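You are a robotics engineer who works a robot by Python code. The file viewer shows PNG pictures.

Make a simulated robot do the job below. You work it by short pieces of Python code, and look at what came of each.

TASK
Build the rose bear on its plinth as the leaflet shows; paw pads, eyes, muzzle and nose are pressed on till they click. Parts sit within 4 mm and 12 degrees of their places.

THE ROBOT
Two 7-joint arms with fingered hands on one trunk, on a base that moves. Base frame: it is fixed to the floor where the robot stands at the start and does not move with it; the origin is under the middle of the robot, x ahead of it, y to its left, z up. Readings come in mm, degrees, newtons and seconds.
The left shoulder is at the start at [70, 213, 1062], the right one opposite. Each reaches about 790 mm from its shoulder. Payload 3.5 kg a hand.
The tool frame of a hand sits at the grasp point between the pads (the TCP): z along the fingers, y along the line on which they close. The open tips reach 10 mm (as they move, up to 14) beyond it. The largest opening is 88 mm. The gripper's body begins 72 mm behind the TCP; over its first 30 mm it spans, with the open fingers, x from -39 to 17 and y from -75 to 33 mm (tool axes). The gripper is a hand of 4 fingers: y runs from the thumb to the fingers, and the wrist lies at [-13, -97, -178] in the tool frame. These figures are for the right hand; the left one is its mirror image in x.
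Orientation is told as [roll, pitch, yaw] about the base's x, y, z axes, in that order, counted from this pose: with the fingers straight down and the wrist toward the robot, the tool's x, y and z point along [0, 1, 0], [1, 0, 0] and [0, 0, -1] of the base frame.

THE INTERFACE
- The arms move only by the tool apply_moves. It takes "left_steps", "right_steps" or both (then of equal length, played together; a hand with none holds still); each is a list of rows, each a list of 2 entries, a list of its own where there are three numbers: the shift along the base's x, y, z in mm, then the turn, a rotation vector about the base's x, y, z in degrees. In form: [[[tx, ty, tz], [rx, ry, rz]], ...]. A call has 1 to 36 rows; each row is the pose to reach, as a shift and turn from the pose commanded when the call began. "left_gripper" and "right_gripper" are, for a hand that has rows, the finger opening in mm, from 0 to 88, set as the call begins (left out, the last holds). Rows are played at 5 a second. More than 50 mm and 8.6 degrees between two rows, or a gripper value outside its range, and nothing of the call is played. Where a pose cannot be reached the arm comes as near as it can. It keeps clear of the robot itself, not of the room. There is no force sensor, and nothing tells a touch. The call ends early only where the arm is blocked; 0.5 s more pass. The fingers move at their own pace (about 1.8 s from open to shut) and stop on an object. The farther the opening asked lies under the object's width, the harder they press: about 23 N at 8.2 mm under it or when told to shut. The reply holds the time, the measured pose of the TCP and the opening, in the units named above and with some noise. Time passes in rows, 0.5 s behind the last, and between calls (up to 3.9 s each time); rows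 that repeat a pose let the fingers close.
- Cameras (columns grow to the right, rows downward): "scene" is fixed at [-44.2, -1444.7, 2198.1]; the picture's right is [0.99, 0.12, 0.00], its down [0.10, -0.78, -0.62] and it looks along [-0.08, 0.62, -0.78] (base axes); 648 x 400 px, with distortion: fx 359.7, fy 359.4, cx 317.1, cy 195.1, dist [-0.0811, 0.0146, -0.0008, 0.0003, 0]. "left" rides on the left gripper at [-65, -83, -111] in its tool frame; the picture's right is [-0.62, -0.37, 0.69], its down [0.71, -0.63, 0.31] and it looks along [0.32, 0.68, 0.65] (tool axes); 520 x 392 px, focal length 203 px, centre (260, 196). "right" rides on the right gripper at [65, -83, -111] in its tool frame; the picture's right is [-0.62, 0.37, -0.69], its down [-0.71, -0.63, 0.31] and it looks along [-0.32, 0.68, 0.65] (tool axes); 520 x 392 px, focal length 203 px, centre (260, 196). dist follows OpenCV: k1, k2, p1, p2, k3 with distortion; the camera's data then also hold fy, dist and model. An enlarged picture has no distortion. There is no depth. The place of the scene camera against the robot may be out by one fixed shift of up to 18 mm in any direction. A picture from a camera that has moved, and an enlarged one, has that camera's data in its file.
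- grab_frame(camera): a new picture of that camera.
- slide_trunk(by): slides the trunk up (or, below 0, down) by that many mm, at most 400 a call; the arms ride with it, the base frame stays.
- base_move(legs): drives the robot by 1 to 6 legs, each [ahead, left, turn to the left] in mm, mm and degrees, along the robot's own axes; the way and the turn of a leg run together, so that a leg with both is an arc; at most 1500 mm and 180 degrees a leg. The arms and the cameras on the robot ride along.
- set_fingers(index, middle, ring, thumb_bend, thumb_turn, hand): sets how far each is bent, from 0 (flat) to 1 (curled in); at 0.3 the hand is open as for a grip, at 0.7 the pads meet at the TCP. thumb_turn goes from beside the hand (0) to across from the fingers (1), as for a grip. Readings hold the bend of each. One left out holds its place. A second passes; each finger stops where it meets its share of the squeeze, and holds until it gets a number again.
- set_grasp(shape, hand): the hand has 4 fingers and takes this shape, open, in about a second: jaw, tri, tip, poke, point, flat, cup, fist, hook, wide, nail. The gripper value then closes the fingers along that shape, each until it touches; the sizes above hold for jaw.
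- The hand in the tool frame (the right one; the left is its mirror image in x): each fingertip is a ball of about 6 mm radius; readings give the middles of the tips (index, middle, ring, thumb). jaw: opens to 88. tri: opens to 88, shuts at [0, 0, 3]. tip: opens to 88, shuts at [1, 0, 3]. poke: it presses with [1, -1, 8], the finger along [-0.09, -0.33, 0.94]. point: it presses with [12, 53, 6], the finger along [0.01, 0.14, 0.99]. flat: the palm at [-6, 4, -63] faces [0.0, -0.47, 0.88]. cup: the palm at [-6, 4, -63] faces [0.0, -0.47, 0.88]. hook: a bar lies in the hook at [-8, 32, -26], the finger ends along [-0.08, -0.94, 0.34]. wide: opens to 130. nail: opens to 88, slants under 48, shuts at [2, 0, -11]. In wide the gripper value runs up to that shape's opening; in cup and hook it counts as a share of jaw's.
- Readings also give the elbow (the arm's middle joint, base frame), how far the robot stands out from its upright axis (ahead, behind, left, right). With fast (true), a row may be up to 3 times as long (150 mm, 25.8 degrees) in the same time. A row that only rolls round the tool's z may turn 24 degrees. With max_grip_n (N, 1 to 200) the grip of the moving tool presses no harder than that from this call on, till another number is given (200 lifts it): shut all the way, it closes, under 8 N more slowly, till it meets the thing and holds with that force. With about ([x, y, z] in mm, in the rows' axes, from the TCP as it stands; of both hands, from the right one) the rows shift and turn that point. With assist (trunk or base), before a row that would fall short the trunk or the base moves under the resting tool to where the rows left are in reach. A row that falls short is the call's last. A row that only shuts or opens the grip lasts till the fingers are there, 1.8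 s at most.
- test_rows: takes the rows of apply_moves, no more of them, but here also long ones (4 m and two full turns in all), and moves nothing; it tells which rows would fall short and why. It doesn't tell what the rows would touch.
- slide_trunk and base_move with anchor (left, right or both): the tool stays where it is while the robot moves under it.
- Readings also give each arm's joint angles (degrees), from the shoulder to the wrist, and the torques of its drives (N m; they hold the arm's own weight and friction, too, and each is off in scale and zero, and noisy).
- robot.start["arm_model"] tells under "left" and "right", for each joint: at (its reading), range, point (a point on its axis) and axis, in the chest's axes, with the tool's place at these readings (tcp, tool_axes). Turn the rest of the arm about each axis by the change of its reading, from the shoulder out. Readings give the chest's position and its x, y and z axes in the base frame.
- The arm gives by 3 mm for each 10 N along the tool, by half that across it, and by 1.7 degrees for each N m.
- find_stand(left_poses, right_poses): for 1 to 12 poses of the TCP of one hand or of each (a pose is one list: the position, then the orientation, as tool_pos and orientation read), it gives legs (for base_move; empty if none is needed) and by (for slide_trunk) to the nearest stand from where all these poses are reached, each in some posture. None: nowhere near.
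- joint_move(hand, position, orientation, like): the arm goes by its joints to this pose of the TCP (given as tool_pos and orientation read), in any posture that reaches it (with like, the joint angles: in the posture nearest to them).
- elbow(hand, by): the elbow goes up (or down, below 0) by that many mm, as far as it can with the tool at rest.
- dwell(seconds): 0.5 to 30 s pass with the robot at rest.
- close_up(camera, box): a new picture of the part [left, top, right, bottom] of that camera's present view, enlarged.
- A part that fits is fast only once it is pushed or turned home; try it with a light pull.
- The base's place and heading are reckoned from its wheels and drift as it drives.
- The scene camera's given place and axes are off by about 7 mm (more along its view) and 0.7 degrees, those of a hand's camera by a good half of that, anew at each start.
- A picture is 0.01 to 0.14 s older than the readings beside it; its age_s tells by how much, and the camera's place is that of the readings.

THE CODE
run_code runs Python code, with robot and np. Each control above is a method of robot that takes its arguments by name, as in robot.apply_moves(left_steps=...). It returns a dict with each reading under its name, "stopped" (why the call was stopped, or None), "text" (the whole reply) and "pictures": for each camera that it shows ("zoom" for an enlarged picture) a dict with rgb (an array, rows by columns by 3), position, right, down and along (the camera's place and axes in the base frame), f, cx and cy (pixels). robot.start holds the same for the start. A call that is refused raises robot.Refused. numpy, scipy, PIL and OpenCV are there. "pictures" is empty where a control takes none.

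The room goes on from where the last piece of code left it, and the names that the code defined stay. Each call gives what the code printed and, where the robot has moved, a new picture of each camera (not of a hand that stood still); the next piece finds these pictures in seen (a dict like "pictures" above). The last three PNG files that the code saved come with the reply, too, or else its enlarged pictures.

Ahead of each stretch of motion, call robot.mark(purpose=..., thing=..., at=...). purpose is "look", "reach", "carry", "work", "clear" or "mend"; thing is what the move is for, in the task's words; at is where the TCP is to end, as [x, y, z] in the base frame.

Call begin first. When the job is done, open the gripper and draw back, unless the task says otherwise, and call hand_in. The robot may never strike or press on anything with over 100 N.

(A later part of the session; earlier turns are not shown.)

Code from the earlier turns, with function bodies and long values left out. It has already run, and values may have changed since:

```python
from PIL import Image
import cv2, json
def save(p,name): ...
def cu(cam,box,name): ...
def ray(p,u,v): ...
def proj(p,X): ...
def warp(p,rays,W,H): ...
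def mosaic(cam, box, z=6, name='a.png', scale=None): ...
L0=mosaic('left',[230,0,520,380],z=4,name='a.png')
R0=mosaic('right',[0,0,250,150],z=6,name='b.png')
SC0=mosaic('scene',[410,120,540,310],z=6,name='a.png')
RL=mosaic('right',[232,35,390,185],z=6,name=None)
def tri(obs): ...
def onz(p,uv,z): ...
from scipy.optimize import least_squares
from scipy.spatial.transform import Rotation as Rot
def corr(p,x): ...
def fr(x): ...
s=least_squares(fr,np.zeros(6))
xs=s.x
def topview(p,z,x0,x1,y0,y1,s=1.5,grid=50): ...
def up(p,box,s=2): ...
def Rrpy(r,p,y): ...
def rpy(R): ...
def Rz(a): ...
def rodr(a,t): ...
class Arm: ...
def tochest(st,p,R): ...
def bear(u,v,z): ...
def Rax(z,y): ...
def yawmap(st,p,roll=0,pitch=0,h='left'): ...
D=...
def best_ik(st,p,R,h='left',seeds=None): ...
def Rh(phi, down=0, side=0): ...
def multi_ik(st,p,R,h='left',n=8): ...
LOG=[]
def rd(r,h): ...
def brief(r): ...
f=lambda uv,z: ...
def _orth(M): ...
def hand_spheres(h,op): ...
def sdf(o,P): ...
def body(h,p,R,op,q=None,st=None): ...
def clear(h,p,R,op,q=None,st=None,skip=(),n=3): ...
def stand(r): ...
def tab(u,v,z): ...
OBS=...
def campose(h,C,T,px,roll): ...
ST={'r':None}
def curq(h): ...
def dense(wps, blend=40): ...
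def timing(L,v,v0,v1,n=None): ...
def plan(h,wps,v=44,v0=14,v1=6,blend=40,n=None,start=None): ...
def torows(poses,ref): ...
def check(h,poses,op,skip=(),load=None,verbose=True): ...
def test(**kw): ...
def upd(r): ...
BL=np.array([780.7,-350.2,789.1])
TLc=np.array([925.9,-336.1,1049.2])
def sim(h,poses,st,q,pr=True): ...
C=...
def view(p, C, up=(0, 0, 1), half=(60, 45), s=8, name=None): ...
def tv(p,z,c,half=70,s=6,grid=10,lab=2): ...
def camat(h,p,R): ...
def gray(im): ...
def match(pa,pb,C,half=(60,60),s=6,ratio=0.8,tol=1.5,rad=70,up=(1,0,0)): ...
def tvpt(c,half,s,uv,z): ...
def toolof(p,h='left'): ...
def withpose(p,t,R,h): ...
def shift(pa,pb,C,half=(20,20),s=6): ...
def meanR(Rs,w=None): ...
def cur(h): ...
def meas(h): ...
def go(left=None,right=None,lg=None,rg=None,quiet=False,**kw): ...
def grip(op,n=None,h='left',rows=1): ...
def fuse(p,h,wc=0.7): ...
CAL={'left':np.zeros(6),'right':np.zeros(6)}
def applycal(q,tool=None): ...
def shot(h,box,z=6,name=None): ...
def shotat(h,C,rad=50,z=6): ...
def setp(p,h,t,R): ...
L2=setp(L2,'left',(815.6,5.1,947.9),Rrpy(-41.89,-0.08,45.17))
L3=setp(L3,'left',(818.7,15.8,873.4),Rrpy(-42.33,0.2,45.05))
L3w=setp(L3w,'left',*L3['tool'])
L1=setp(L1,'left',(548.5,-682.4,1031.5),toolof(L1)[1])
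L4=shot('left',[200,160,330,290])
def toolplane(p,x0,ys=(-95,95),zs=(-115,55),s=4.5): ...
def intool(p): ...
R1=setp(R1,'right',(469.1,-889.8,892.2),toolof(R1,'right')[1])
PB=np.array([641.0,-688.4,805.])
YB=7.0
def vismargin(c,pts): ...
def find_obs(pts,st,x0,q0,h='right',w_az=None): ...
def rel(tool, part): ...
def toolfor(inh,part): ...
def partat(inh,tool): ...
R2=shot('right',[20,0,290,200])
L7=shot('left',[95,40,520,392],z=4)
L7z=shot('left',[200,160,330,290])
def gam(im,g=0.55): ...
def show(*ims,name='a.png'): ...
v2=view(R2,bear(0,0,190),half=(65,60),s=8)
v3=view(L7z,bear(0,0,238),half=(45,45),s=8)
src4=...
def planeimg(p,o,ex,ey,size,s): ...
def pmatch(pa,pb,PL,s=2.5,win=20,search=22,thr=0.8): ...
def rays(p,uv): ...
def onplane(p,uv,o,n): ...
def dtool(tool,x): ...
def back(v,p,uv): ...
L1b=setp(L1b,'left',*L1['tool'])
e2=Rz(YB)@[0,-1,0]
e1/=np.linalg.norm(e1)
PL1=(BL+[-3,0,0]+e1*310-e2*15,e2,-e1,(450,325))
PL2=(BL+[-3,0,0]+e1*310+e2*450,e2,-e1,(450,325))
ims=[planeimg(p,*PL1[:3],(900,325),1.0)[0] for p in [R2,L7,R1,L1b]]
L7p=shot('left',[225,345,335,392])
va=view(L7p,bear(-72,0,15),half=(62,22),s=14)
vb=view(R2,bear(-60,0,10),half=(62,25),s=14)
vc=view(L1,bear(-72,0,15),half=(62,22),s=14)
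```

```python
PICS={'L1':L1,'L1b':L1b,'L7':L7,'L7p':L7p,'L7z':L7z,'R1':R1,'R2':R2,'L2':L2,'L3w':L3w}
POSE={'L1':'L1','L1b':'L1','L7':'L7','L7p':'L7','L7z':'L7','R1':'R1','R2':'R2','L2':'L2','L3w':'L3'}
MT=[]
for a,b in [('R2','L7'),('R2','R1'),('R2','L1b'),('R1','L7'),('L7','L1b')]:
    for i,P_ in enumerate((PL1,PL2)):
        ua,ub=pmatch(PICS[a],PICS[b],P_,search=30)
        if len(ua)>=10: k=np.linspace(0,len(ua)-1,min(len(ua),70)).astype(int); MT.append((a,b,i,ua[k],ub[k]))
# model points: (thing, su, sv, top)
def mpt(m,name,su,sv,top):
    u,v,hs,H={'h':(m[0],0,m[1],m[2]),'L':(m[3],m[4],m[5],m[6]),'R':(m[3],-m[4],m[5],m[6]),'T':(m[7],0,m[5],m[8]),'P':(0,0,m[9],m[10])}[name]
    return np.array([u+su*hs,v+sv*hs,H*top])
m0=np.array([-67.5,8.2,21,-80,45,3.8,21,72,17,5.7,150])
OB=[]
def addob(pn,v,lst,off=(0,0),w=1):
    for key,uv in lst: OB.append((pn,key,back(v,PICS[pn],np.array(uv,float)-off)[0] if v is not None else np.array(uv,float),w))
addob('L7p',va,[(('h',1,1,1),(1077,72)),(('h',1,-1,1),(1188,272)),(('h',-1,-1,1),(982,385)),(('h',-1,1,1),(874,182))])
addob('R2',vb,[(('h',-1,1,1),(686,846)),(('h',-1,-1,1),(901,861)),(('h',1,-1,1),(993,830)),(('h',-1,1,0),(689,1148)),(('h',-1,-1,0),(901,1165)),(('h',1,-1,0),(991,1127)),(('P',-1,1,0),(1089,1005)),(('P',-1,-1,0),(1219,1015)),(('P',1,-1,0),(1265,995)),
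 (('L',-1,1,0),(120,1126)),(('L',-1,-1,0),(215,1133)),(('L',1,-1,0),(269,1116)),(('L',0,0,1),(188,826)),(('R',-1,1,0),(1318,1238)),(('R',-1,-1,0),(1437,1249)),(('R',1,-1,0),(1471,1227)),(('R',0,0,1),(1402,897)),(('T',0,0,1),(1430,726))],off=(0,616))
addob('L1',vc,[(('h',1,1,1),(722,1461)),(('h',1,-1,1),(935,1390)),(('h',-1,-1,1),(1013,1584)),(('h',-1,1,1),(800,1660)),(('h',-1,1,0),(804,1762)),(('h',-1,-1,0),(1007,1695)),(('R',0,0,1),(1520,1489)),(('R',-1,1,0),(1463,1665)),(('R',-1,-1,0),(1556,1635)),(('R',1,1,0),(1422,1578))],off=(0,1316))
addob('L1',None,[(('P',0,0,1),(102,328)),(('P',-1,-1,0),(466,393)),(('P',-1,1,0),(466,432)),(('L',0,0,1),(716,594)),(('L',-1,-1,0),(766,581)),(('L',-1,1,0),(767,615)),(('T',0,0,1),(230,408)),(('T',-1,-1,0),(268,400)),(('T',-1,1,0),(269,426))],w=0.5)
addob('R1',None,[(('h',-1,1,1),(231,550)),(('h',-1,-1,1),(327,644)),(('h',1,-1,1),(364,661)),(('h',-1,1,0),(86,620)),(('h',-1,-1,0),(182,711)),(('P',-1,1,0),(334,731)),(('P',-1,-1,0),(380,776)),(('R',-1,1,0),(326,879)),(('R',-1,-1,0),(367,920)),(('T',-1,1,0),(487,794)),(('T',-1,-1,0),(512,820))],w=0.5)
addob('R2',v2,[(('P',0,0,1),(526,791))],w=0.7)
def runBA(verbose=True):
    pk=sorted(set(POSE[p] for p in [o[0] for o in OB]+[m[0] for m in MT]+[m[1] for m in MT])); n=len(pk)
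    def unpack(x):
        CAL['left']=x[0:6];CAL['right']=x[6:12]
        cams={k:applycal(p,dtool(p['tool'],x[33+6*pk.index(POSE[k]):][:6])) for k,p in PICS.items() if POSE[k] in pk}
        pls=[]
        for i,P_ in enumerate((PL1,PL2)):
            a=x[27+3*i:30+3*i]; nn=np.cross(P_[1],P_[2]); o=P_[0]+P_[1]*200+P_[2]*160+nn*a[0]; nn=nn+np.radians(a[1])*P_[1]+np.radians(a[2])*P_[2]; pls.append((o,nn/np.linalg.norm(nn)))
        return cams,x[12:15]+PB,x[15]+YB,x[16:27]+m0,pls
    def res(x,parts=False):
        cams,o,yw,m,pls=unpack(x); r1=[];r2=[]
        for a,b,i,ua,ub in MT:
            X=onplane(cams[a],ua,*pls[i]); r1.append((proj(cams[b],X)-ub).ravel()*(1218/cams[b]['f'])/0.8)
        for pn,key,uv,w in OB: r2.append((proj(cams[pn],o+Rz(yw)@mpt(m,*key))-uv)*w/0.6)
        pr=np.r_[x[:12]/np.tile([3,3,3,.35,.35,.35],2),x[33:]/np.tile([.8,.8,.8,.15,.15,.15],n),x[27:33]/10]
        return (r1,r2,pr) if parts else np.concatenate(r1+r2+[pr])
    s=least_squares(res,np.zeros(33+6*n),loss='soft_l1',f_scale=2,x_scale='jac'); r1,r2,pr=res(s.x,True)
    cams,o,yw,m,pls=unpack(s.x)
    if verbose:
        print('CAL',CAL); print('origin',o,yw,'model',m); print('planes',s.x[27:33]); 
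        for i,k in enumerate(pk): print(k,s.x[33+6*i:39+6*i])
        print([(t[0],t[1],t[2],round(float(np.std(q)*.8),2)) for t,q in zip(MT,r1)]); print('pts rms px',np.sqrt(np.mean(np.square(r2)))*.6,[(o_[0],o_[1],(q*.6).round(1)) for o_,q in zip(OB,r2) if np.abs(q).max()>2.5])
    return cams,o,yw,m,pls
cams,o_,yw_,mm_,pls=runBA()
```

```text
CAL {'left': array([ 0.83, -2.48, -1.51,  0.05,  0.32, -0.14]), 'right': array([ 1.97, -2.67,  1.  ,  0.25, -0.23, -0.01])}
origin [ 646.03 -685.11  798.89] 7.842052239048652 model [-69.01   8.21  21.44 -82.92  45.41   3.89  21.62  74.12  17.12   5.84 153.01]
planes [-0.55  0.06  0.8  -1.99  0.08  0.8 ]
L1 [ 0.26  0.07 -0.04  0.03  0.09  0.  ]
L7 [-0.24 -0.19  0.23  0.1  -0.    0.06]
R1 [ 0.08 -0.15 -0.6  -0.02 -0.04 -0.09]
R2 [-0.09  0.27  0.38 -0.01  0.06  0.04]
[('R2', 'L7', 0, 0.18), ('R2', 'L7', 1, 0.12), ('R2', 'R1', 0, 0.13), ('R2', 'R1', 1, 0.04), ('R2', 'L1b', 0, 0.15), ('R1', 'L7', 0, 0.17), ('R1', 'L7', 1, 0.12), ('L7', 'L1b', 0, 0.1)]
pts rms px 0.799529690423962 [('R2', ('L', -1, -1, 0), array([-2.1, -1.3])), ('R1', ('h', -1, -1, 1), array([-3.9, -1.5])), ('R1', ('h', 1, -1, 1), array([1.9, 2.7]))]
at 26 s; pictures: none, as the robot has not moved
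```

```python
def setplinth():
    global PB,YB
    PB=o_.copy(); YB=float(yw_); m=mm_
    OBS.update({'plinth':('box',bear(-15,0,-7.5),(118,94,7.5),YB),'post':('box',bear(0,0,m[10]/2),(6,6,m[10]/2),YB),'pegL':('box',bear(m[3],m[4],11),(4,4,11),YB),'pegR':('box',bear(m[3],-m[4],11),(4,4,11),YB),'pegT':('box',bear(m[7],0,8.5),(4,4,8.5),YB),'hsock':('box',bear(m[0],0,10.7),(8.2,8.2,10.7),YB)})
setplinth()
def tobear(X): return (np.asarray(X)-PB)@Rz(YB)
def eul(R): return Rot.from_matrix(Rz(YB).T@R).as_euler('xyz',degrees=True)
def fitpart(pose0,par0,pts=(),lines=(),prior=None,sig=0.7,verbose=True):
    # pts: (cam, f(par)->part point, uv); lines: (cam, f(par)->(A,B), uv)
    par0=np.array(par0,float)
    def res(x,pri=True):
        t,R=dtool(pose0,x[:6]); par=par0+x[6:]; o=[]
        for c,f,uv in pts: o+=list((proj(c,t+R@np.array(f(par) if callable(f) else f,float))-uv)/sig)
        for c,f,uv in lines:
            A,B=f(par) if callable(f) else f; a,b=proj(c,t+R@np.array(A,float)),proj(c,t+R@np.array(B,float)); d=(b-a)/np.linalg.norm(b-a); w=uv-a; o.append((d[0]*w[1]-d[1]*w[0])/sig)
        return np.r_[o,x/np.array(prior,float)] if pri else np.array(o)*sig
    s=least_squares(res,np.zeros(6+len(par0)),loss='soft_l1',f_scale=2); t,R=dtool(pose0,s.x[:6]); sd=np.sqrt(np.diag(np.linalg.inv(s.jac.T@s.jac)))
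    if verbose: print('bear',tobear(t),'eul',eul(R),'par',par0+s.x[6:],'\n sd',sd,'res',res(s.x,False).round(1))
    return (t,R),par0+s.x[6:]
cL,cR=cams['L7z'],cams['R2']
bl=lambda uv: back(v3,L7z,np.array(uv)-[1044,0])[0]; br=lambda uv: back(v2,R2,uv)[0]
pts=[(cL,(lambda p,a=a,b=b:(a*p[0]/2,b*p[0]/2,p[1])),bl(uv)) for (a,b),uv in zip([(1,1),(1,-1),(-1,-1),(-1,1)],[(1375,335),(1463,342),(1451,417),(1357,407)])]
pts+=[(cR,(lambda p,a=a,b=b:(a*p[0]/2,b*p[0]/2,0)),br(uv)) for (a,b),uv in zip([(-1,1),(-1,-1),(1,-1),(1,1)],[(464,594),(557,582),(593,612),(503,624)])]
ln=lambda b,top:(lambda p:((-30,b*p[2]/2,p[1]*top),(30,b*p[2]/2,p[1]*top)))
lines=[(cL,ln(1,1),bl((1400,192))),(cL,ln(1,1),bl((1336,500))),(cL,ln(-1,1),bl((1480,198))),(cL,ln(-1,1),bl((1426,622))),(cR,ln(1,0),br((398,541))),(cR,ln(1,0),br((549,665))),(cR,ln(-1,0),br((495,525))),(cR,ln(-1,0),br((628,645)))]
bp,par=fitpart((bear(0,0,180),Rz(YB)),[12.8,60,13],pts,lines,prior=[10,10,10,5,5,5,1,8,1])
```

```text
bear [ -7.85  -3.36 174.6 ] eul [-0.9   0.57 -1.01] par [12.12 64.71 12.37] 
 sd [1.24 0.65 0.48 0.3  0.23 0.09 0.17 2.09 0.19] res [-4.  -0.2 -1.7  1.1  0.9 -0.8 -0.1 -0.  -0.2  0.3  0.4  0.4 -0.2 -0.2 -0.8 -0.8 -0.  -1.1 -1.6  0.2 -0.2  0.1  0.2  0.7]
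at 26 s; pictures: none, as the robot has not moved
```

```python
src5='''
from scipy.ndimage import map_coordinates, gaussian_filter
def regscene(p,x0=None,keys=('R2','L7')):
    x=np.array(XS if x0 is None else x0,float)
    for it in range(2):
        q=corr(p,x); X=[];U=[]
        for kk in keys:
            for i,P_ in enumerate((PL1,PL2)):
                ua,ub=pmatch(cams[kk],q,P_,s=1.3,win=16,search=16,thr=0.75)
                if len(ua)>=8: X.append(onplane(cams[kk],ua,*pls[i]));U.append(ub)
        X=np.vstack(X);U=np.vstack(U)
        s=least_squares(lambda y:np.r_[(proj(corr(p,y),X)-U).ravel()/0.5,(y-x)/[10,10,10,.5,.5,.5]],x,loss='soft_l1'); x=s.x
    print('scene reg',len(X),x,np.std(s.fun[:-6])*.5); return corr(p,x),x
def edgepts(c,A,B,n=7,rad=6,mode=0,trim=0.18,chan=None):
    # image points of the strongest edge near the projected segment; mode +1/-1: brighter to the left/right of A->B, 2: dark line
    a,b=proj(c,A),proj(c,B); L=np.linalg.norm(b-a); d=(b-a)/L; nn=np.array([d[1],-d[0]])
    if '_g' not in c: c['_g']=gaussian_filter(c['rgb'].astype(np.float32).sum(2) if chan is None else c['rgb'][...,chan].astype(np.float32),0.8)
    ts=np.arange(-rad,rad+0.01,0.25); w=max(1,L*(1-2*trim)/n/2); out=[]
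    for f in np.linspace(trim,1-trim,n):
        P=a+d*L*f+ts[:,None,None]*nn+np.linspace(-w,w,5)[None,:,None]*d
        v=map_coordinates(c['_g'],[P[...,1],P[...,0]],order=1).mean(1); g=np.gradient(v)
        sc=np.abs(g) if mode==0 else (-v if mode==2 else g*mode); k=int(sc.argmax())
        if 0<k<len(ts)-1: out.append(a+d*L*f+nn*ts[k])
    return out
def draw(v,segs,col=(0,255,0),im=None,g=0.65):
    im=gam(v['rgb'],g).copy() if im is None else im
    for A,B in segs:
        a,b=proj(v,A),proj(v,B); cv2.line(im,tuple((a*16).round().astype(int).tolist()),tuple((b*16).round().astype(int).tolist()),col,1,cv2.LINE_AA,4)
    return im
def sq(pose,a,z=0,c=(0,0),b=None):
    b=b or a; P=[pose[0]+pose[1]@np.array([c[0]+i*a/2,c[1]+j*b/2,z]) for i,j in [(1,1),(1,-1),(-1,-1),(-1,1)]]; return [(P[i],P[(i+1)%4]) for i in range(4)]
def boxsegs(pose,a,z0,z1,c=(0,0),b=None):
    s0,s1=sq(pose,a,z0,c,b),sq(pose,a,z1,c,b); return s0+s1+[(p[0],q[0]) for p,q in zip(s0,s1)]
def plinthsegs():
    m=mm_; P=(PB,Rz(YB)); return boxsegs(P,2*m[9],0,m[10])+boxsegs(P,2*m[1],0,m[2],(m[0],0))+boxsegs(P,2*m[5],0,m[6],(m[3],m[4]))+boxsegs(P,2*m[5],0,m[6],(m[3],-m[4]))+boxsegs(P,2*m[5],0,m[8],(m[7],0))
'''
exec(src5); XS=xs.copy()
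S2=mosaic('scene',[450,180,640,310],z=6,name=None)
S2c,XS=regscene(S2)
vs=view(S2c,bear(-25,0,120),half=(110,110),s=4); vs2=view(S2c,bp[0]+[0,0,par[1]],half=(25,25),s=14)
show(draw(vs,plinthsegs()+sq(bp,par[0],par[1])),draw(vs2,sq(bp,par[0],par[1])))
```

```text
scene reg 202 [ 21.9   14.28 -21.13   0.07  -1.02   0.06] 0.12304540499764087
at 26 s; pictures: a.png
```

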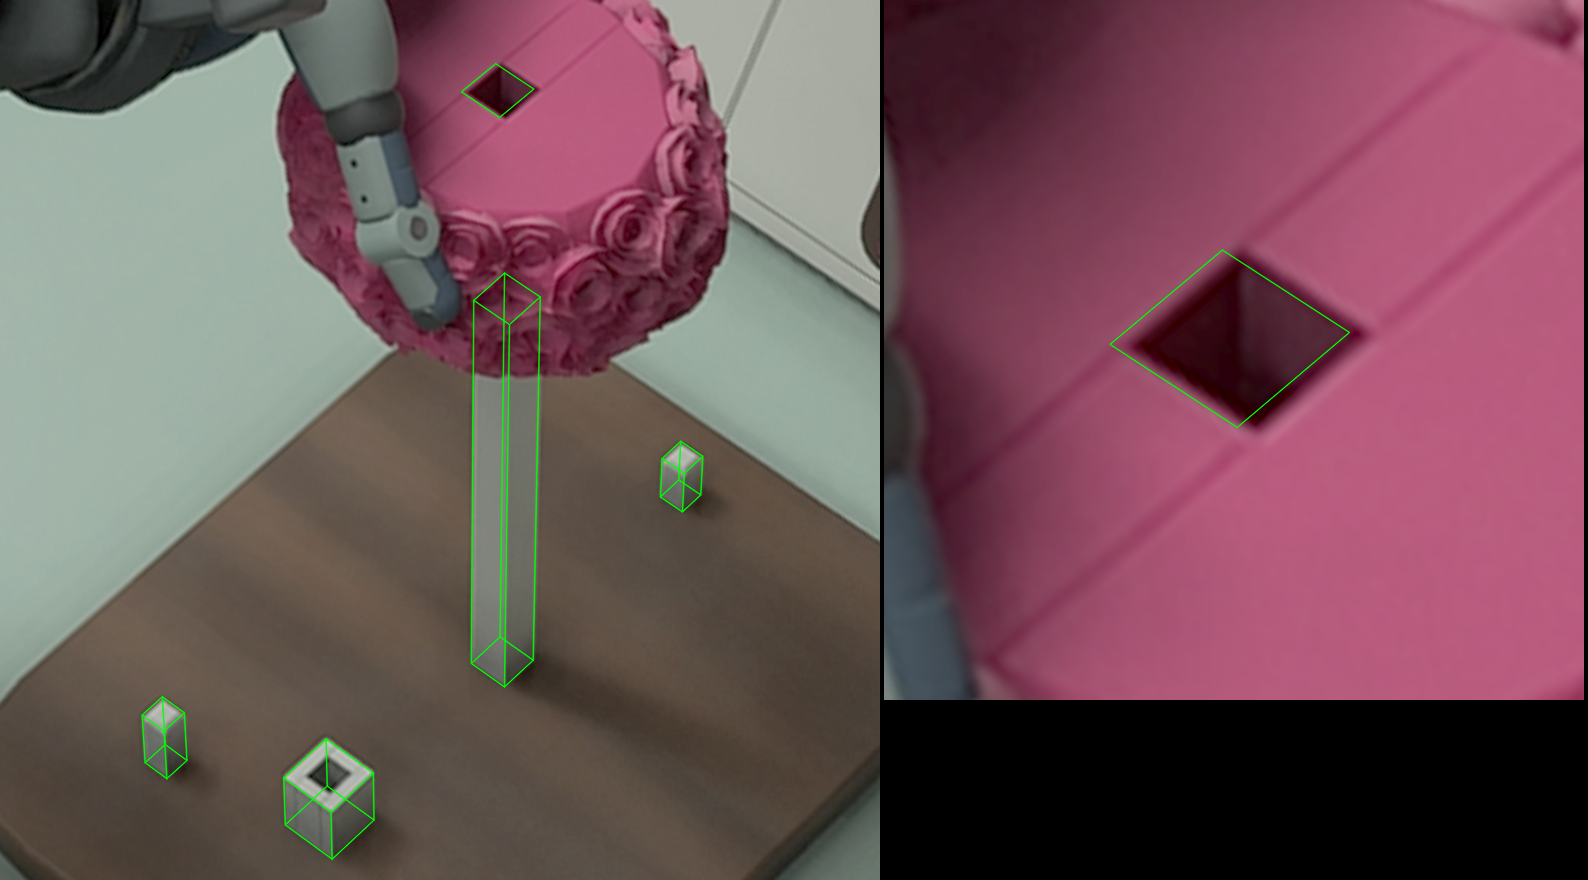

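```python
def sqlines(c,pose,par,fa,fz,rad=5,mode=0,sides=range(4),cen=(0,0),n=5):
    out=[]; cs=[(1,1),(1,-1),(-1,-1),(-1,1)]
    for i in sides:
        f=lambda p,i=i:tuple(np.array([cen[0]+cs[j%4][0]*fa(p)/2,cen[1]+cs[j%4][1]*fa(p)/2,fz(p)]) for j in (i,i+1))
        A,B=f(par); out+=[(c,f,uv) for uv in edgepts(c,pose[0]+pose[1]@A,pose[0]+pose[1]@B,n=n,rad=rad,mode=mode)]
    return out
def seglines(c,pose,par,f,rad=4,mode=2,n=6):
    A,B=f(par); return [(c,f,uv) for uv in edgepts(c,pose[0]+pose[1]@np.array(A),pose[0]+pose[1]@np.array(B),n=n,rad=rad,mode=mode,trim=0.05)]
ptsS=[(S2c,(lambda p,a=a,b=b:(a*p[0]/2,b*p[0]/2,p[1])),back(vs2,S2c,np.array(uv)-[884,0])[0]) for (a,b),uv in zip([(1,1),(1,-1),(-1,-1),(-1,1)],[(1242,247),(1371,335),(1256,432),(1128,344)])]
bp,par=fitpart(bp,par,pts[1:]+ptsS*3,lines,prior=[10,10,10,5,5,5,1,8,1])
for it in range(2):
    L_=sqlines(cL,bp,par,lambda p:p[0],lambda p:p[1])+sqlines(cR,bp,par,lambda p:p[0],lambda p:0,rad=3)+sqlines(S2c,bp,par,lambda p:p[0],lambda p:p[1],rad=2.5)*3
    for b in (1,-1):
        for u0,u1 in [(9,32),(-9,-24)]:
            L_+=seglines(cL,bp,par,lambda p,b=b,u0=u0,u1=u1:((u0,b*p[2]/2,p[1]),(u1,b*p[2]/2,p[1])))
    bp,par=fitpart(bp,par,[],L_+lines[4:],prior=[10,10,10,5,5,5,1,8,1],sig=0.5,verbose=it==1)
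print(tobear(cams['L7']['tool'][0]),cams['L7']['tool'][0]-cur('left')[0])
```

```text
bear [ -5.37  -2.46 175.48] eul [-0.37  0.41 -0.97] par [12.48 60.94 12.65] 
 sd [0.34 0.19 0.17 0.16 0.24 0.09 0.08 0.4  0.1 ] res [-1.8  0.4  0.8 -1.2 -0.5 -0.9 -0.4 -0.6  0.6  0.8 -0.1  0.6 -0.9 -1.2 -0.7  0.2 -0.4  0.2 -0.5  0.3 -0.8  0.2 -0.7  0.2 -0.4  0.2 -0.5  0.3 -0.8  0.2 -0.7
  0.2 -0.4  0.2 -0.5  0.3 -0.8  0.2  0.5 -1.2 -1.   0.4 -0.5  0.2  0.2  1. ]
bear [ -5.5   -2.24 175.52] eul [-0.22  0.34 -1.11] par [12.6  61.24 12.62] 
 sd [0.2  0.12 0.09 0.11 0.15 0.04 0.04 0.21 0.03] res [-0.  -0.  -0.   0.5  0.2 -1.3 -1.3 -1.  -0.8 -1.  -0.7 -0.5 -0.2 -0.2 -0.5  1.   1.   1.   1.   1.  -0.3 -0.3 -0.3 -0.3 -0.  -0.5 -0.2 -0.2 -0.2 -0.2 -0.5
 -0.2 -0.2 -0.2 -0.2  0.2 -0.3 -0.  -0.  -0.5 -0.5 -0.5 -0.5 -0.5 -0.5  0.2  0.2  0.2 -0.   0.2  0.5  0.5  0.5  0.5  0.3  0.   0.   0.3  0.   0.  -0.5 -0.5
 -0.5 -0.5 -0.5  0.2  0.2  0.2 -0.   0.2  0.5  0.5  0.5  0.5  0.3  0.   0.   0.3  0.   0.  -0.5 -0.5 -0.5 -0.5 -0.5  0.2  0.2  0.2 -0.   0.2  0.5  0.5  0.5
  0.5  0.3  0.   0.   0.3  0.   0.  -0.4 -0.4 -0.4 -0.4 -0.4 -0.1  0.5  0.5  0.3  0.5  0.  -0.2  0.   0.  -0.4 -0.4 -0.2  0.   0.3  0.3  0.5  0.6  0.8 -1.2
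  0.  -0.8  0.6]
[  3.27  -2.23 218.03] [-0.09  0.77 -0.2 ]
at 26 s; pictures: none, as the robot has not moved
```

```python
src6='''
KEYS=['R2','L7']
def register(p,keys=None,extra=(),verbose=True,prior=(1.0,0.2)):
    # refine the tool pose of a hand-camera picture on the leaflets (and extra (X,uv) points)
    q=p; X=np.zeros((0,3));U=np.zeros((0,2))
    for it in range(2):
        X=[np.zeros((0,3))];U=[np.zeros((0,2))]
        for kk in keys or KEYS:
            for i,P_ in enumerate((PL1,PL2)):
                ua,ub=pmatch(cams[kk],q,P_,search=24 if it==0 else 6)
                if len(ua)>=10: X.append(onplane(cams[kk],ua,*pls[i]));U.append(ub)
        X=np.vstack(X);U=np.vstack(U); n=len(X); w=np.full(n,1/max(0.4,0.4*np.sqrt(n/100)))
        if len(extra): X=np.vstack([X,[e[0] for e in extra]]);U=np.vstack([U,[e[1] for e in extra]]); w=np.r_[w,np.full(len(extra),1/0.6)]
        if not len(X): print('no matches'); return p
        s=least_squares(lambda y:np.r_[((proj(applycal(p,dtool(p['tool'],y)),X)-U)*w[:,None]).ravel(),y/np.repeat(prior,3)],np.zeros(6),loss='soft_l1')
        q=applycal(p,dtool(p['tool'],s.x))
    if verbose: print('reg',p['h'],n,'d',s.x,'rms',round(float(np.sqrt(np.median(((proj(q,X)-U)**2).sum(1)))),2),'true-cmd',q['tool'][0]-p['cmd'][0],np.degrees(Rot.from_matrix(q['tool'][1]@p['cmd'][1].T).as_rotvec()))
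    return q
def same(p,q): return applycal(p,q['tool'])
def moveby(part,target,h='left',cmd=None):
    # commanded tool pose that takes the part from 'part' to 'target'
    return toolfor(rel(cmd or cur(h),part),target)
def upz(pose,dz): return (pose[0]+np.array([0,0,dz]),pose[1])
def B(u,v,z,yaw=0): return (bear(u,v,z),Rz(YB+yaw))
'''
exec(src6)
INH=rel(cams['L7']['tool'],bp); HB=par[1]
t1=moveby(bp,B(0,0,158))
robot.mark(purpose='carry',thing='belly of the bear',at=upz(t1,-158)[0].round().tolist())
r=go(left=plan('left',[upz(t1,6),t1],v=10,v0=6,v1=3,blend=4))
L8=register(shot('left',[95,40,520,240],z=4)); L8z=same(shot('left',[220,190,307,255]),L8); R3=register(shot('right',[20,0,290,200]))
bp2=partat(INH,L8['tool']); print(tobear(bp2[0]),eul(bp2[1]))
show(draw(view(R3,bear(0,0,155),half=(25,20),s=16),plinthsegs()+sq(bp2,12.6)),draw(view(L8z,bp2[0]+[0,0,HB],half=(20,20),s=16),sq(bp2,12.6,HB)))
```

```text
t 26.5 left [ 654.6 -683.3 1001.1] [-42.0, -0.5, 32.3] err [0.04 1.41 1.46] [-0.   -0.11 -0.31] open 94.1 q [123, -12, 29, 90, 60, 7, 97] chest 1196.9
reg left 624 d [ 0.6  -0.49 -0.06  0.1  -0.01 -0.  ] rms 0.05 true-cmd [0.77 0.37 0.49] [ 0.14 -0.12 -0.28]
reg right 595 d [ 0.08  0.31  0.17 -0.03  0.04  0.01] rms 0.04 true-cmd [ 0.27  0.69 -1.83] [ 0.33 -0.28  0.04]
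[  0.93  -0.52 158.66] [-0.06 -0.15 -0.23]
at 27 s; pictures: scene, left, a.png
```

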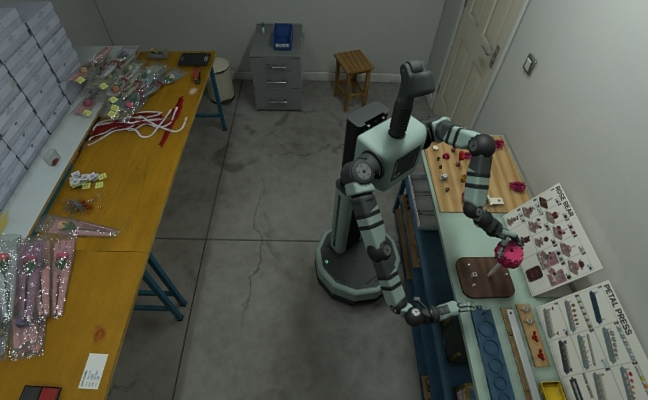

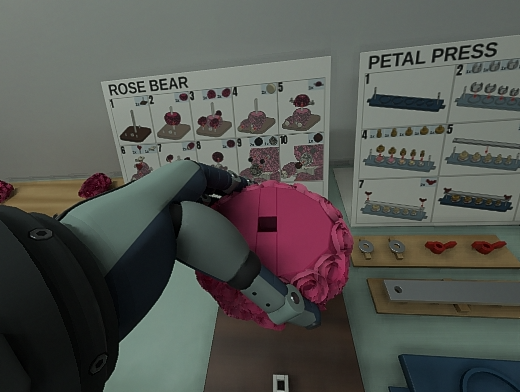

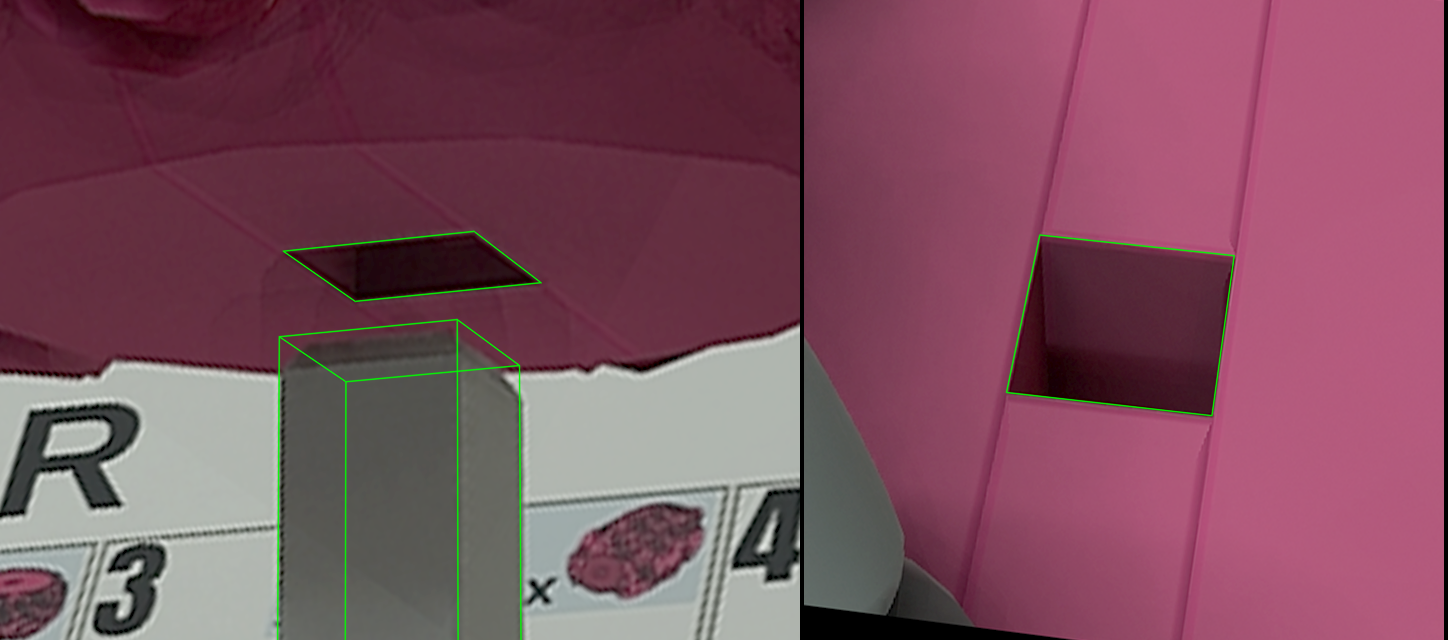

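```python
t1=moveby(bp2,B(0,0,156))
r=go(left=plan('left',[t1,upz(t1,-20)],v=5,v0=3,v1=3,blend=1))
L9=register(shot('left',[95,40,520,240],z=4)); L9z=same(shot('left',[220,190,307,255]),L9); R4=register(shot('right',[20,0,290,200]))
bp3=partat(INH,L9['tool']); print(tobear(bp3[0]),eul(bp3[1]),r['left_fingertips'])
show(draw(view(R4,bear(0,0,140),half=(25,20),s=12),plinthsegs()+sq(bp3,12.6)),draw(view(L9z,bp3[0]+[0,0,HB],half=(20,20),s=12),sq(bp3,12.6,HB)))
```

```text
t 28.0 left [ 654.2 -684.2  977.7] [-41.7, -0.1, 32.7] err [0.51 0.12 0.74] [-0.    0.23 -0.13] open 94.1 q [118, -11, 31, 88, 63, 10, 96] chest 1197.1
reg left 599 d [ 0.3  -0.21  0.71  0.18  0.02  0.05] rms 0.06 true-cmd [0.67 0.04 0.95] [ 0.14  0.21 -0.02]
reg right 543 d [ 0.07  0.36  0.2  -0.03  0.05  0.02] rms 0.04 true-cmd [ 0.29  0.73 -1.85] [ 0.32 -0.26  0.04]
[ -0.38  -0.32 136.5 ] [0.04 0.32 0.26] [[-4.9, 49.2, 2.1], [8.9, 48.0, 4.0], [22.8, 47.3, 1.9], [-0.3, -61.6, -4.5]]
at 28 s; pictures: scene, left, a.png
```

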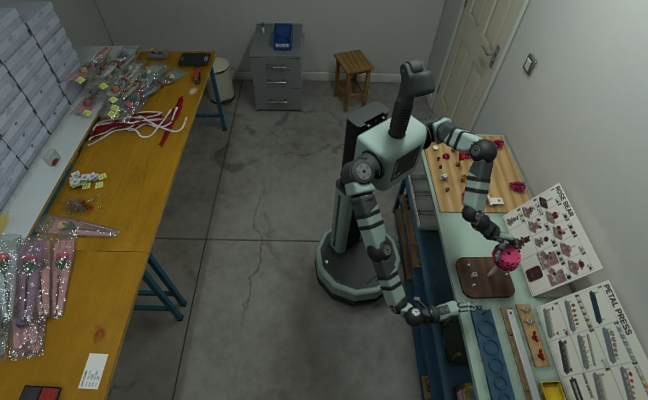

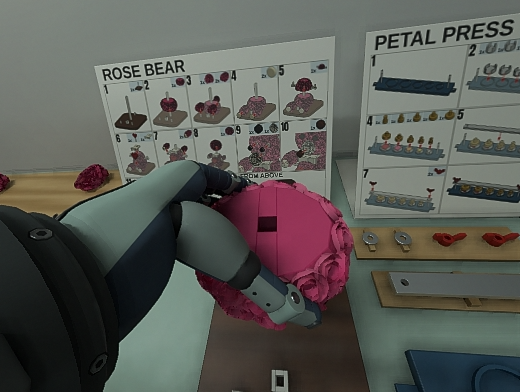

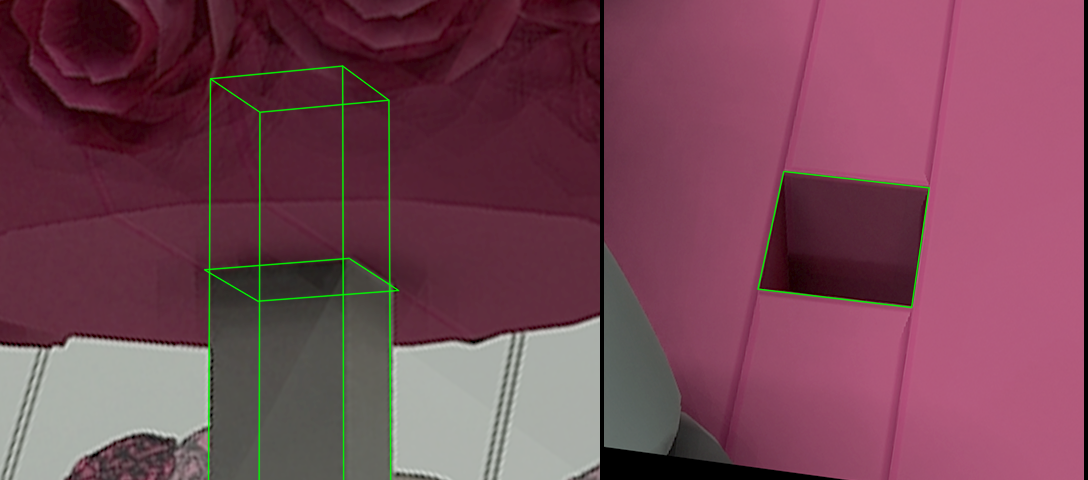

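```python
t2=moveby(bp3,B(0,0,0.3)); t0_=moveby(bp3,B(0,0,130))
pl=plan('left',[t0_,t2],v=16,v0=5,v1=3,blend=2)
check('left',pl,96,skip=['belly']); print(clear('left',*t2,130,skip=['belly'],n=5))
if test(left=pl): r=go(left=pl)
L10=register(shot('left',[60,0,520,200],z=4)); L10z=same(shot('left',[220,170,307,255]),L10); R5=register(shot('right',[20,0,290,200]))
bp4=partat(INH,L10['tool']); print(tobear(bp4[0]),eul(bp4[1]),r['left_fingertips'])
show(draw(view(R5,bear(0,0,30),half=(70,45),s=7),plinthsegs()+sq(bp4,12.6)),draw(view(L10z,bp4[0]+[0,0,HB],half=(20,20),s=12),sq(bp4,12.6,HB)))
```

```text
left 11 rows; margin 12 err 0.1 q [89, -7, 41, 65, 68, 31, 84] | clear [('plinth', 20.9, 10, 12), ('hsock', 25.0, 10, 18), ('post', 28.1, 3, 20), ('pegT', 28.5, 10, 0), ('pegR', 122.3, 2, 18)]
[(25.0, 'hsock', 18), (28.6, 'plinth', 12), (28.8, 'post', 22), (31.4, 'pegR', 18), (39.5, 'table', 12)]
test: every row is in reach
t 30.5 left [ 654.1 -684.6  841.1] [-41.8, -0.6, 32.7] err [ 0.31 -0.62  0.3 ] [0.18 0.08 0.13] open 94.2 q [94, -14, 26, 70, 61, 20, 96] chest 1196.8
reg left 386 d [0.42 0.64 2.52 0.13 0.04 0.12] rms 0.08 true-cmd [0.7  0.18 2.67] [0.3  0.08 0.23]
reg right 421 d [-0.01  0.25  0.27 -0.01  0.05  0.05] rms 0.04 true-cmd [ 0.06  0.55 -1.69] [ 0.31 -0.28  0.03]
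[0.17 0.2  2.  ] [ 0.14 -0.15  0.25] [[-4.9, 49.2, 2.1], [8.8, 46.7, 3.6], [23.0, 47.1, 0.9], [-0.7, -60.8, -4.4]]
at 30 s; pictures: scene, left, a.png
```

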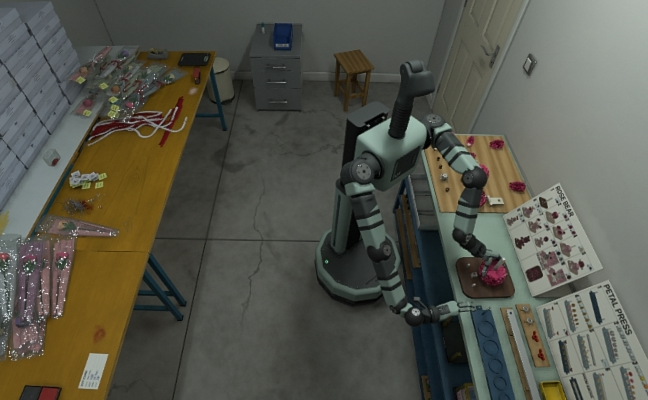

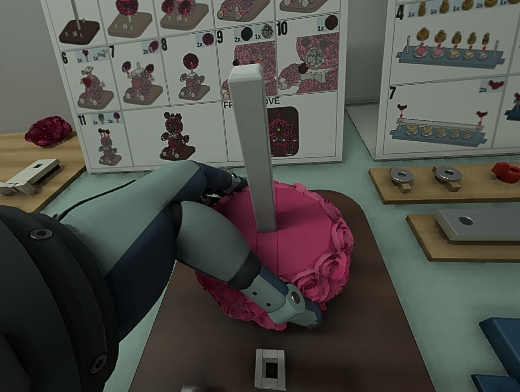

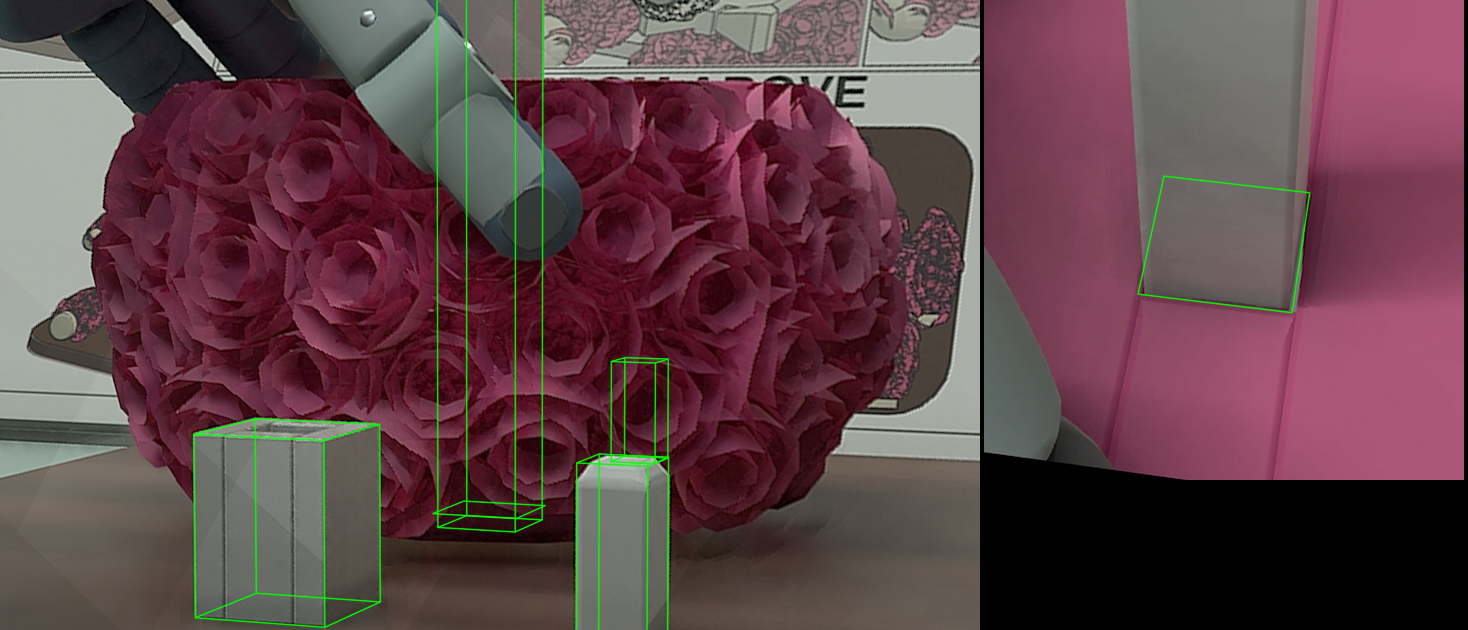

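```python
r=go(left=[upz(cur('left'),-1.2),upz(cur('left'),-2.2)])
robot.mark(purpose='clear',thing='belly of the bear',at=cur('left')[0].round().tolist())
r=grip(125)
def addkey(name,p,pose=None,pairs=('R2','L7')):
    q=dict(p); t1,R1_=p['raw']; q=applycal(q,p['fused']) if 'fused' in p else q
    PICS[name]=q; POSE[name]=pose or name
    for kk in pairs:
        for i,P_ in enumerate((PL1,PL2)):
            ua,ub=pmatch(cams[kk],p,P_,search=8)
            if len(ua)>=10: k=np.linspace(0,len(ua)-1,min(len(ua),50)).astype(int); MT.append((kk,name,i,ua[k],ub[k]))
def refused(p):
    l=[l for l in LOG if l['time_s']==p['time']][-1]; t2,R2_=rd(l,p['h']); t1,R1_=p['raw']; t3,R3_=p['cmd']
    p['fused']=((t1+t2+0.7*t3)/2.7,meanR([R1_,R2_,R3_],[1,1,0.1])); return p
for nm,p in [('L8',L8),('L9',L9),('L10',L10)]: addkey(nm,refused(p))
cams,o_,yw_,mm_,pls=runBA(); setplinth()
```

```text
t 31.3 left [ 654.6 -683.5  839.3] [-41.9, -0.7, 32.8] err [0.81 0.48 0.7 ] [ 0.15 -0.06  0.23] open 94.2 q [94, -14, 26, 69, 61, 20, 96] chest 1196.8
t 33.0 open 125.8 tips [[-6.6, 67.2, -9.9], [10.0, 67.6, -9.0], [23.4, 69.0, -11.4], [1.8, -72.4, -13.9]]
CAL {'left': array([-0.39, -2.78, -1.38,  0.02,  0.4 , -0.13]), 'right': array([ 0.95, -5.6 ,  0.26,  0.25, -0.26,  0.01])}
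origin [ 646.6  -685.74  796.48] 7.81542663297875 model [-69.56   8.28  21.61 -83.57  45.76   3.92  21.78  74.71  17.26   5.89 154.19]
planes [2.39 0.1  0.8  0.66 0.11 0.81]
L1 [ 0.11  0.21  0.14  0.    0.14 -0.01]
L10 [0.14 0.66 0.73 0.04 0.02 0.08]
L7 [-0.52 -0.19 -0.09  0.01  0.    0.03]
L8 [ 0.35 -0.47 -0.52  0.01 -0.01 -0.04]
L9 [ 0.03 -0.21  0.07  0.09  0.01  0.02]
R1 [-0.08 -0.3  -0.4  -0.02 -0.05 -0.09]
R2 [-0.06  0.32  0.12 -0.01  0.06  0.04]
[('R2', 'L7', 0, 0.17), ('R2', 'L7', 1, 0.11), ('R2', 'R1', 0, 0.13), ('R2', 'R1', 1, 0.04), ('R2', 'L1b', 0, 0.15), ('R1', 'L7', 0, 0.17), ('R1', 'L7', 1, 0.12), ('L7', 'L1b', 0, 0.1), ('R2', 'L8', 0, 0.1), ('R2', 'L8', 1, 0.11), ('L7', 'L8', 0, 0.08), ('L7', 'L8', 1, 0.12), ('R2', 'L9', 0, 0.1), ('R2', 'L9', 1, 0.09), ('L7', 'L9', 0, 0.1), ('L7', 'L9', 1, 0.06), ('R2', 'L10', 0, 0.1), ('R2', 'L10', 1, 0.12), ('L7', 'L10', 0, 0.12), ('L7', 'L10', 1, 0.18)]
pts rms px 0.80224270550242 [('R2', ('L', -1, -1, 0), array([-2. , -1.3])), ('R1', ('h', -1, -1, 1), array([-3.9, -1.5])), ('R1', ('h', 1, -1, 1), array([1.9, 2.7]))]
at 33 s; pictures: scene, left
```

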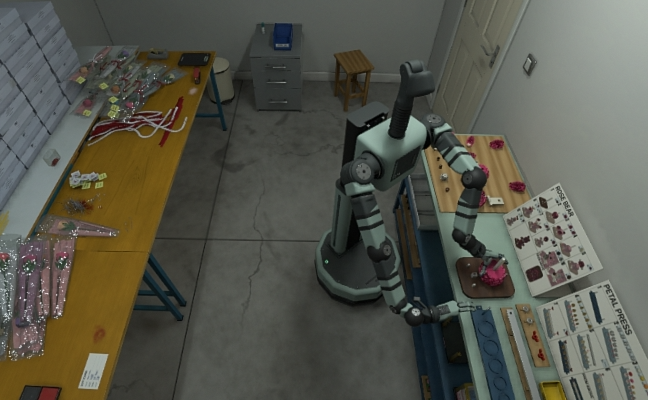

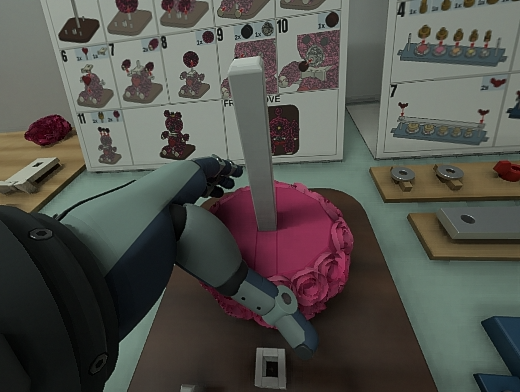

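```python
OBS['belly']=('ell',bear(0,0,33),(51,55,42),YB)
S3=mosaic('scene',[410,120,640,310],z=6,name=None); S3c,XS=regscene(S3)
SC2=corr(SC0,XS)
L2=applycal(L2);L3w=applycal(L3w);L4=applycal(L4)
src7='''
def pinkmask(im):
    f=im.astype(np.float32); return ((f[...,0]>1.55*f[...,1]+3)&(f[...,2]>f[...,1]*1.05)).astype(np.uint8)
def contour(p,C,half=60,s=5,up=(0,0,1),fn=pinkmask,n=80):
    v=view(p,C,up=up,half=(half,half),s=s); m=fn(v['rgb']); m=cv2.morphologyEx(m,cv2.MORPH_CLOSE,np.ones((5,5),np.uint8)); m=cv2.morphologyEx(m,cv2.MORPH_OPEN,np.ones((3,3),np.uint8))
    cs,_=cv2.findContours(m,cv2.RETR_EXTERNAL,cv2.CHAIN_APPROX_NONE); c=max(cs,key=lambda c:cv2.pointPolygonTest(c,(half*s,half*s),True))[:,0].astype(float)
    return v,c[np.linspace(0,len(c)-1,n,endpoint=False).astype(int)]
def elldist(v,uv,c,R,ax):
    d=rays(v,uv)@R/ax; o=(v['position']-c)@R/ax; d/=np.linalg.norm(d,axis=1)[:,None]; w=o-d*(d@o)[:,None]; k=np.linalg.norm(w,axis=1)
    return (k-1)/np.linalg.norm(w/k[:,None]/ax,axis=1)
def fitell(views,c0,yaw0,ax0,pri=(20,20,20,20,8,8,8),drawit=True):
    x0=np.r_[c0,yaw0,ax0]
    f=lambda x:np.concatenate([elldist(v,uv,x[:3],Rz(x[3]),x[4:]) for v,uv in views]+[(x-x0)/np.array(pri)*3])
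    s=least_squares(f,x0,loss='cauchy',f_scale=1.5); x=s.x; print('ell c',x[:3],'yaw',round(x[3],1),'ax',x[4:],'med res',round(float(np.median(np.abs(s.fun))),2))
    ims=[]
    for v,uv in views:
        im=gam(v['rgb'],.7).copy(); H,W=im.shape[:2]; g=np.stack(np.meshgrid(np.arange(W),np.arange(H)),-1).reshape(-1,2)
        dd=elldist(v,g,x[:3],Rz(x[3]),x[4:]).reshape(H,W); im[np.abs(dd)<0.15]=(0,255,0)
        draw(v,[(x[:3]-Rz(x[3])@[x[4],0,0],x[:3]+Rz(x[3])@[x[4],0,0])],(0,255,255),im); ims.append(im)
    return x,ims
'''
exec(src7)
Cc=np.array([885,-157,812.])
xR,ims=fitell([contour(p,Cc,55,4) for p in (S3c,L2,L3w)],Cc,-5,(44,26,25))
Cc=np.array([838,148,812.]); L0s=setp(L0,'left',*toolof(L0))
show(*ims,view(S3c,Cc,half=(55,55),s=4)['rgb'])
print('belly hole in scene at start',[onz(SC2,(537,213),z) for z in (845,850)],'L3',[onz(applycal(L3),proj(L3,tvpt((815,19),65,7,(450,470),855)),z) for z in (845,850)])
```

```text
scene reg 215 [ 17.31   8.03 -13.17   0.08  -1.02   0.04] 0.1333886811218728
ell c [ 885.05 -155.77  806.99] yaw -2.5 ax [43.19 25.71 27.07] med res 0.78
belly hole in scene at start [array([813.5 ,  21.95, 845.  ]), array([810.36,  16.51, 850.  ])] L3 [array([814.85,  22.19, 845.  ]), array([812.42,  20.67, 850.  ])]
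at 33 s; pictures: a.png
```

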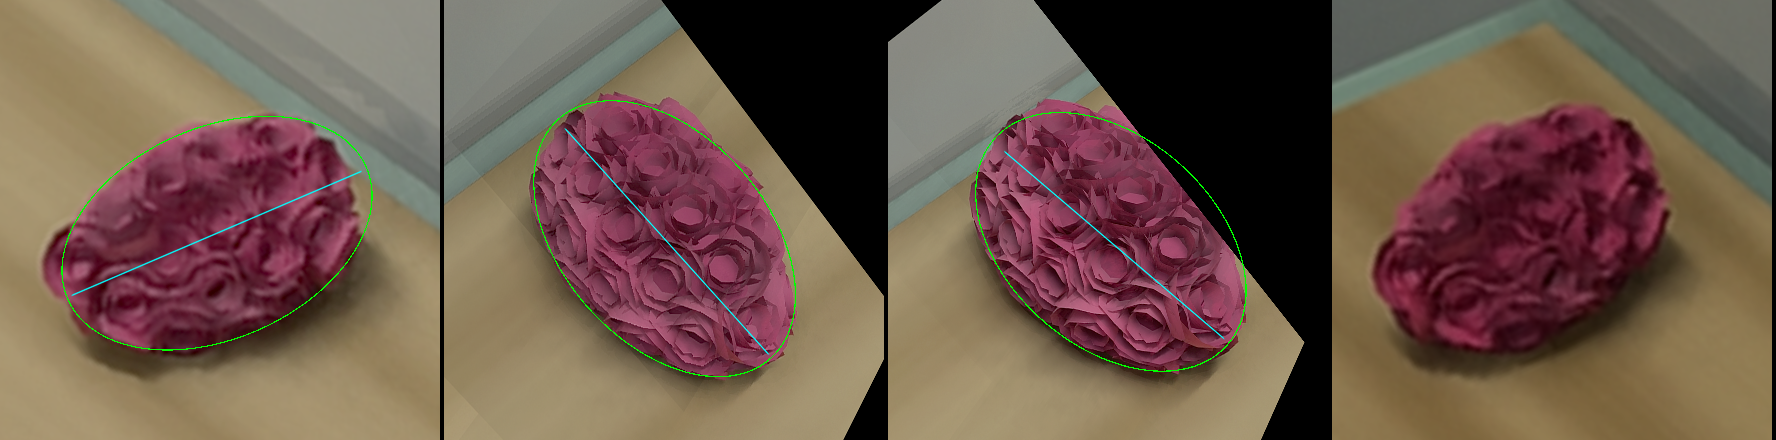

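```python
def circ(v,C,r,im,col=(0,255,0)):
    c=proj(v,C); rr=r*v['f']/((C-v['position'])@v['along']); cv2.circle(im,tuple((c*16).round().astype(int).tolist()),int(rr*16),col,1,cv2.LINE_AA,4); return im
L11=register(shot('left',[60,0,520,200],z=4)); L11z=same(shot('left',[190,140,345,370]),L11); R6=register(shot('right',[20,0,290,200]))
t,R=L11['tool']; tips=np.array(ST['r']['left_fingertips'])@R.T+t
ims=[]
for p,i in [(L11z,3),(R6,3),(S3c,3),(L11z,0),(S3c,0)]:
    v=view(p,tips[i],half=(18,18),s=10); im=gam(v['rgb'],.6).copy()
    for k in range(4): circ(v,tips[k],6,im)
    ims.append(im)
show(*ims)
```

```text
reg left 365 d [-0.32 -0.01  0.68  0.03  0.07  0.08] rms 0.08 true-cmd [-0.04  0.57  0.93] [0.23 0.1  0.25]
reg right 369 d [ 0.02  0.34  0.05 -0.    0.05  0.05] rms 0.03 true-cmd [ 0.09  0.8  -1.86] [ 0.32 -0.3   0.05]
at 33 s; pictures: a.png
```

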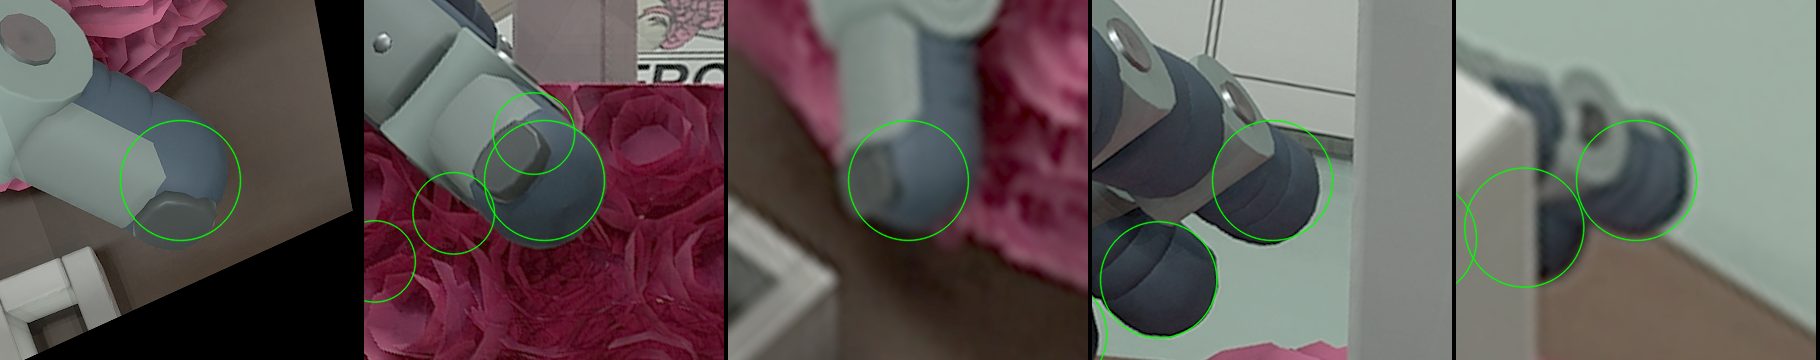

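```python
R0s=setp(R0,'right',*toolof(R0,'right')); L0s=setp(L0,'left',*toolof(L0)); RLs=setp(RL,'right',*R0s['tool'])
def drift(tool,y): return Rz(y[2])@tool[0]+[y[0],y[1],0],Rz(y[2])@tool[1]
ua,ub=pmatch(cams['R2'],applycal(RLs,drift(RLs['tool'],[0,10,0.3])),PL1,search=40); print(len(ua)); XL=onplane(cams['R2'],ua,*pls[0])
good={k:C[k] for k in ['chesthole','pegR','pegL','collarhole','bellyhole','cornerFR','collarcorner','collarcorner2','eye2']}; good.update({k:D[k] for k in ['earS1','crownS','earS2','eyeS1','eyeS2','muzS','eye1']})
def resd(y,ret=False):
    a=applycal(L0s,dtool(drift(L0s['tool'],y),y[3:9])); tb=dtool(drift(R0s['tool'],y),y[9:15]); b=applycal(R0s,tb); o=[]
    for k,v in good.items():
        ob=[(p,uv) for p,uv in zip([a,b,SC2],v) if uv]; X=tri(ob)[0]
        for p,uv in ob: o+=list((proj(p,X)-uv)/(1.0 if p is SC2 else 1.5))
    o+=list(((proj(applycal(RLs,tb),XL)-ub)/1.0).ravel())
    return (a,b) if ret else np.r_[o,y[3:]/np.tile(np.repeat([1.2,.2],3),2)]
s=least_squares(resd,np.zeros(15),loss='soft_l1'); print(s.x,np.median(np.abs(s.fun)))
L0m,R0m_=resd(s.x,True)
for k,v in {**C,**D}.items():
    print(k,*tri([(p,uv) for p,uv in zip([L0m,R0m_,SC2],v) if uv]))
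```

```text
190
Traceback (most recent call last):
  File "code53", line 4, in <module>
    good={k:C[k] for k in ['chesthole','pegR','pegL','collarhole','bellyhole','cornerFR','collarcorner','collarcorner2','eye2']}; good.update({k:D[k] for k in ['earS1','crownS','earS2','eyeS1','eyeS2','muzS','eye1']})
            ~^^^
IndexError: only integers, slices (`:`), ellipsis (`...`), numpy.newaxis (`None`) and integer or boolean arrays are valid indices
at 33 s; pictures: none, as the robot has not moved
```

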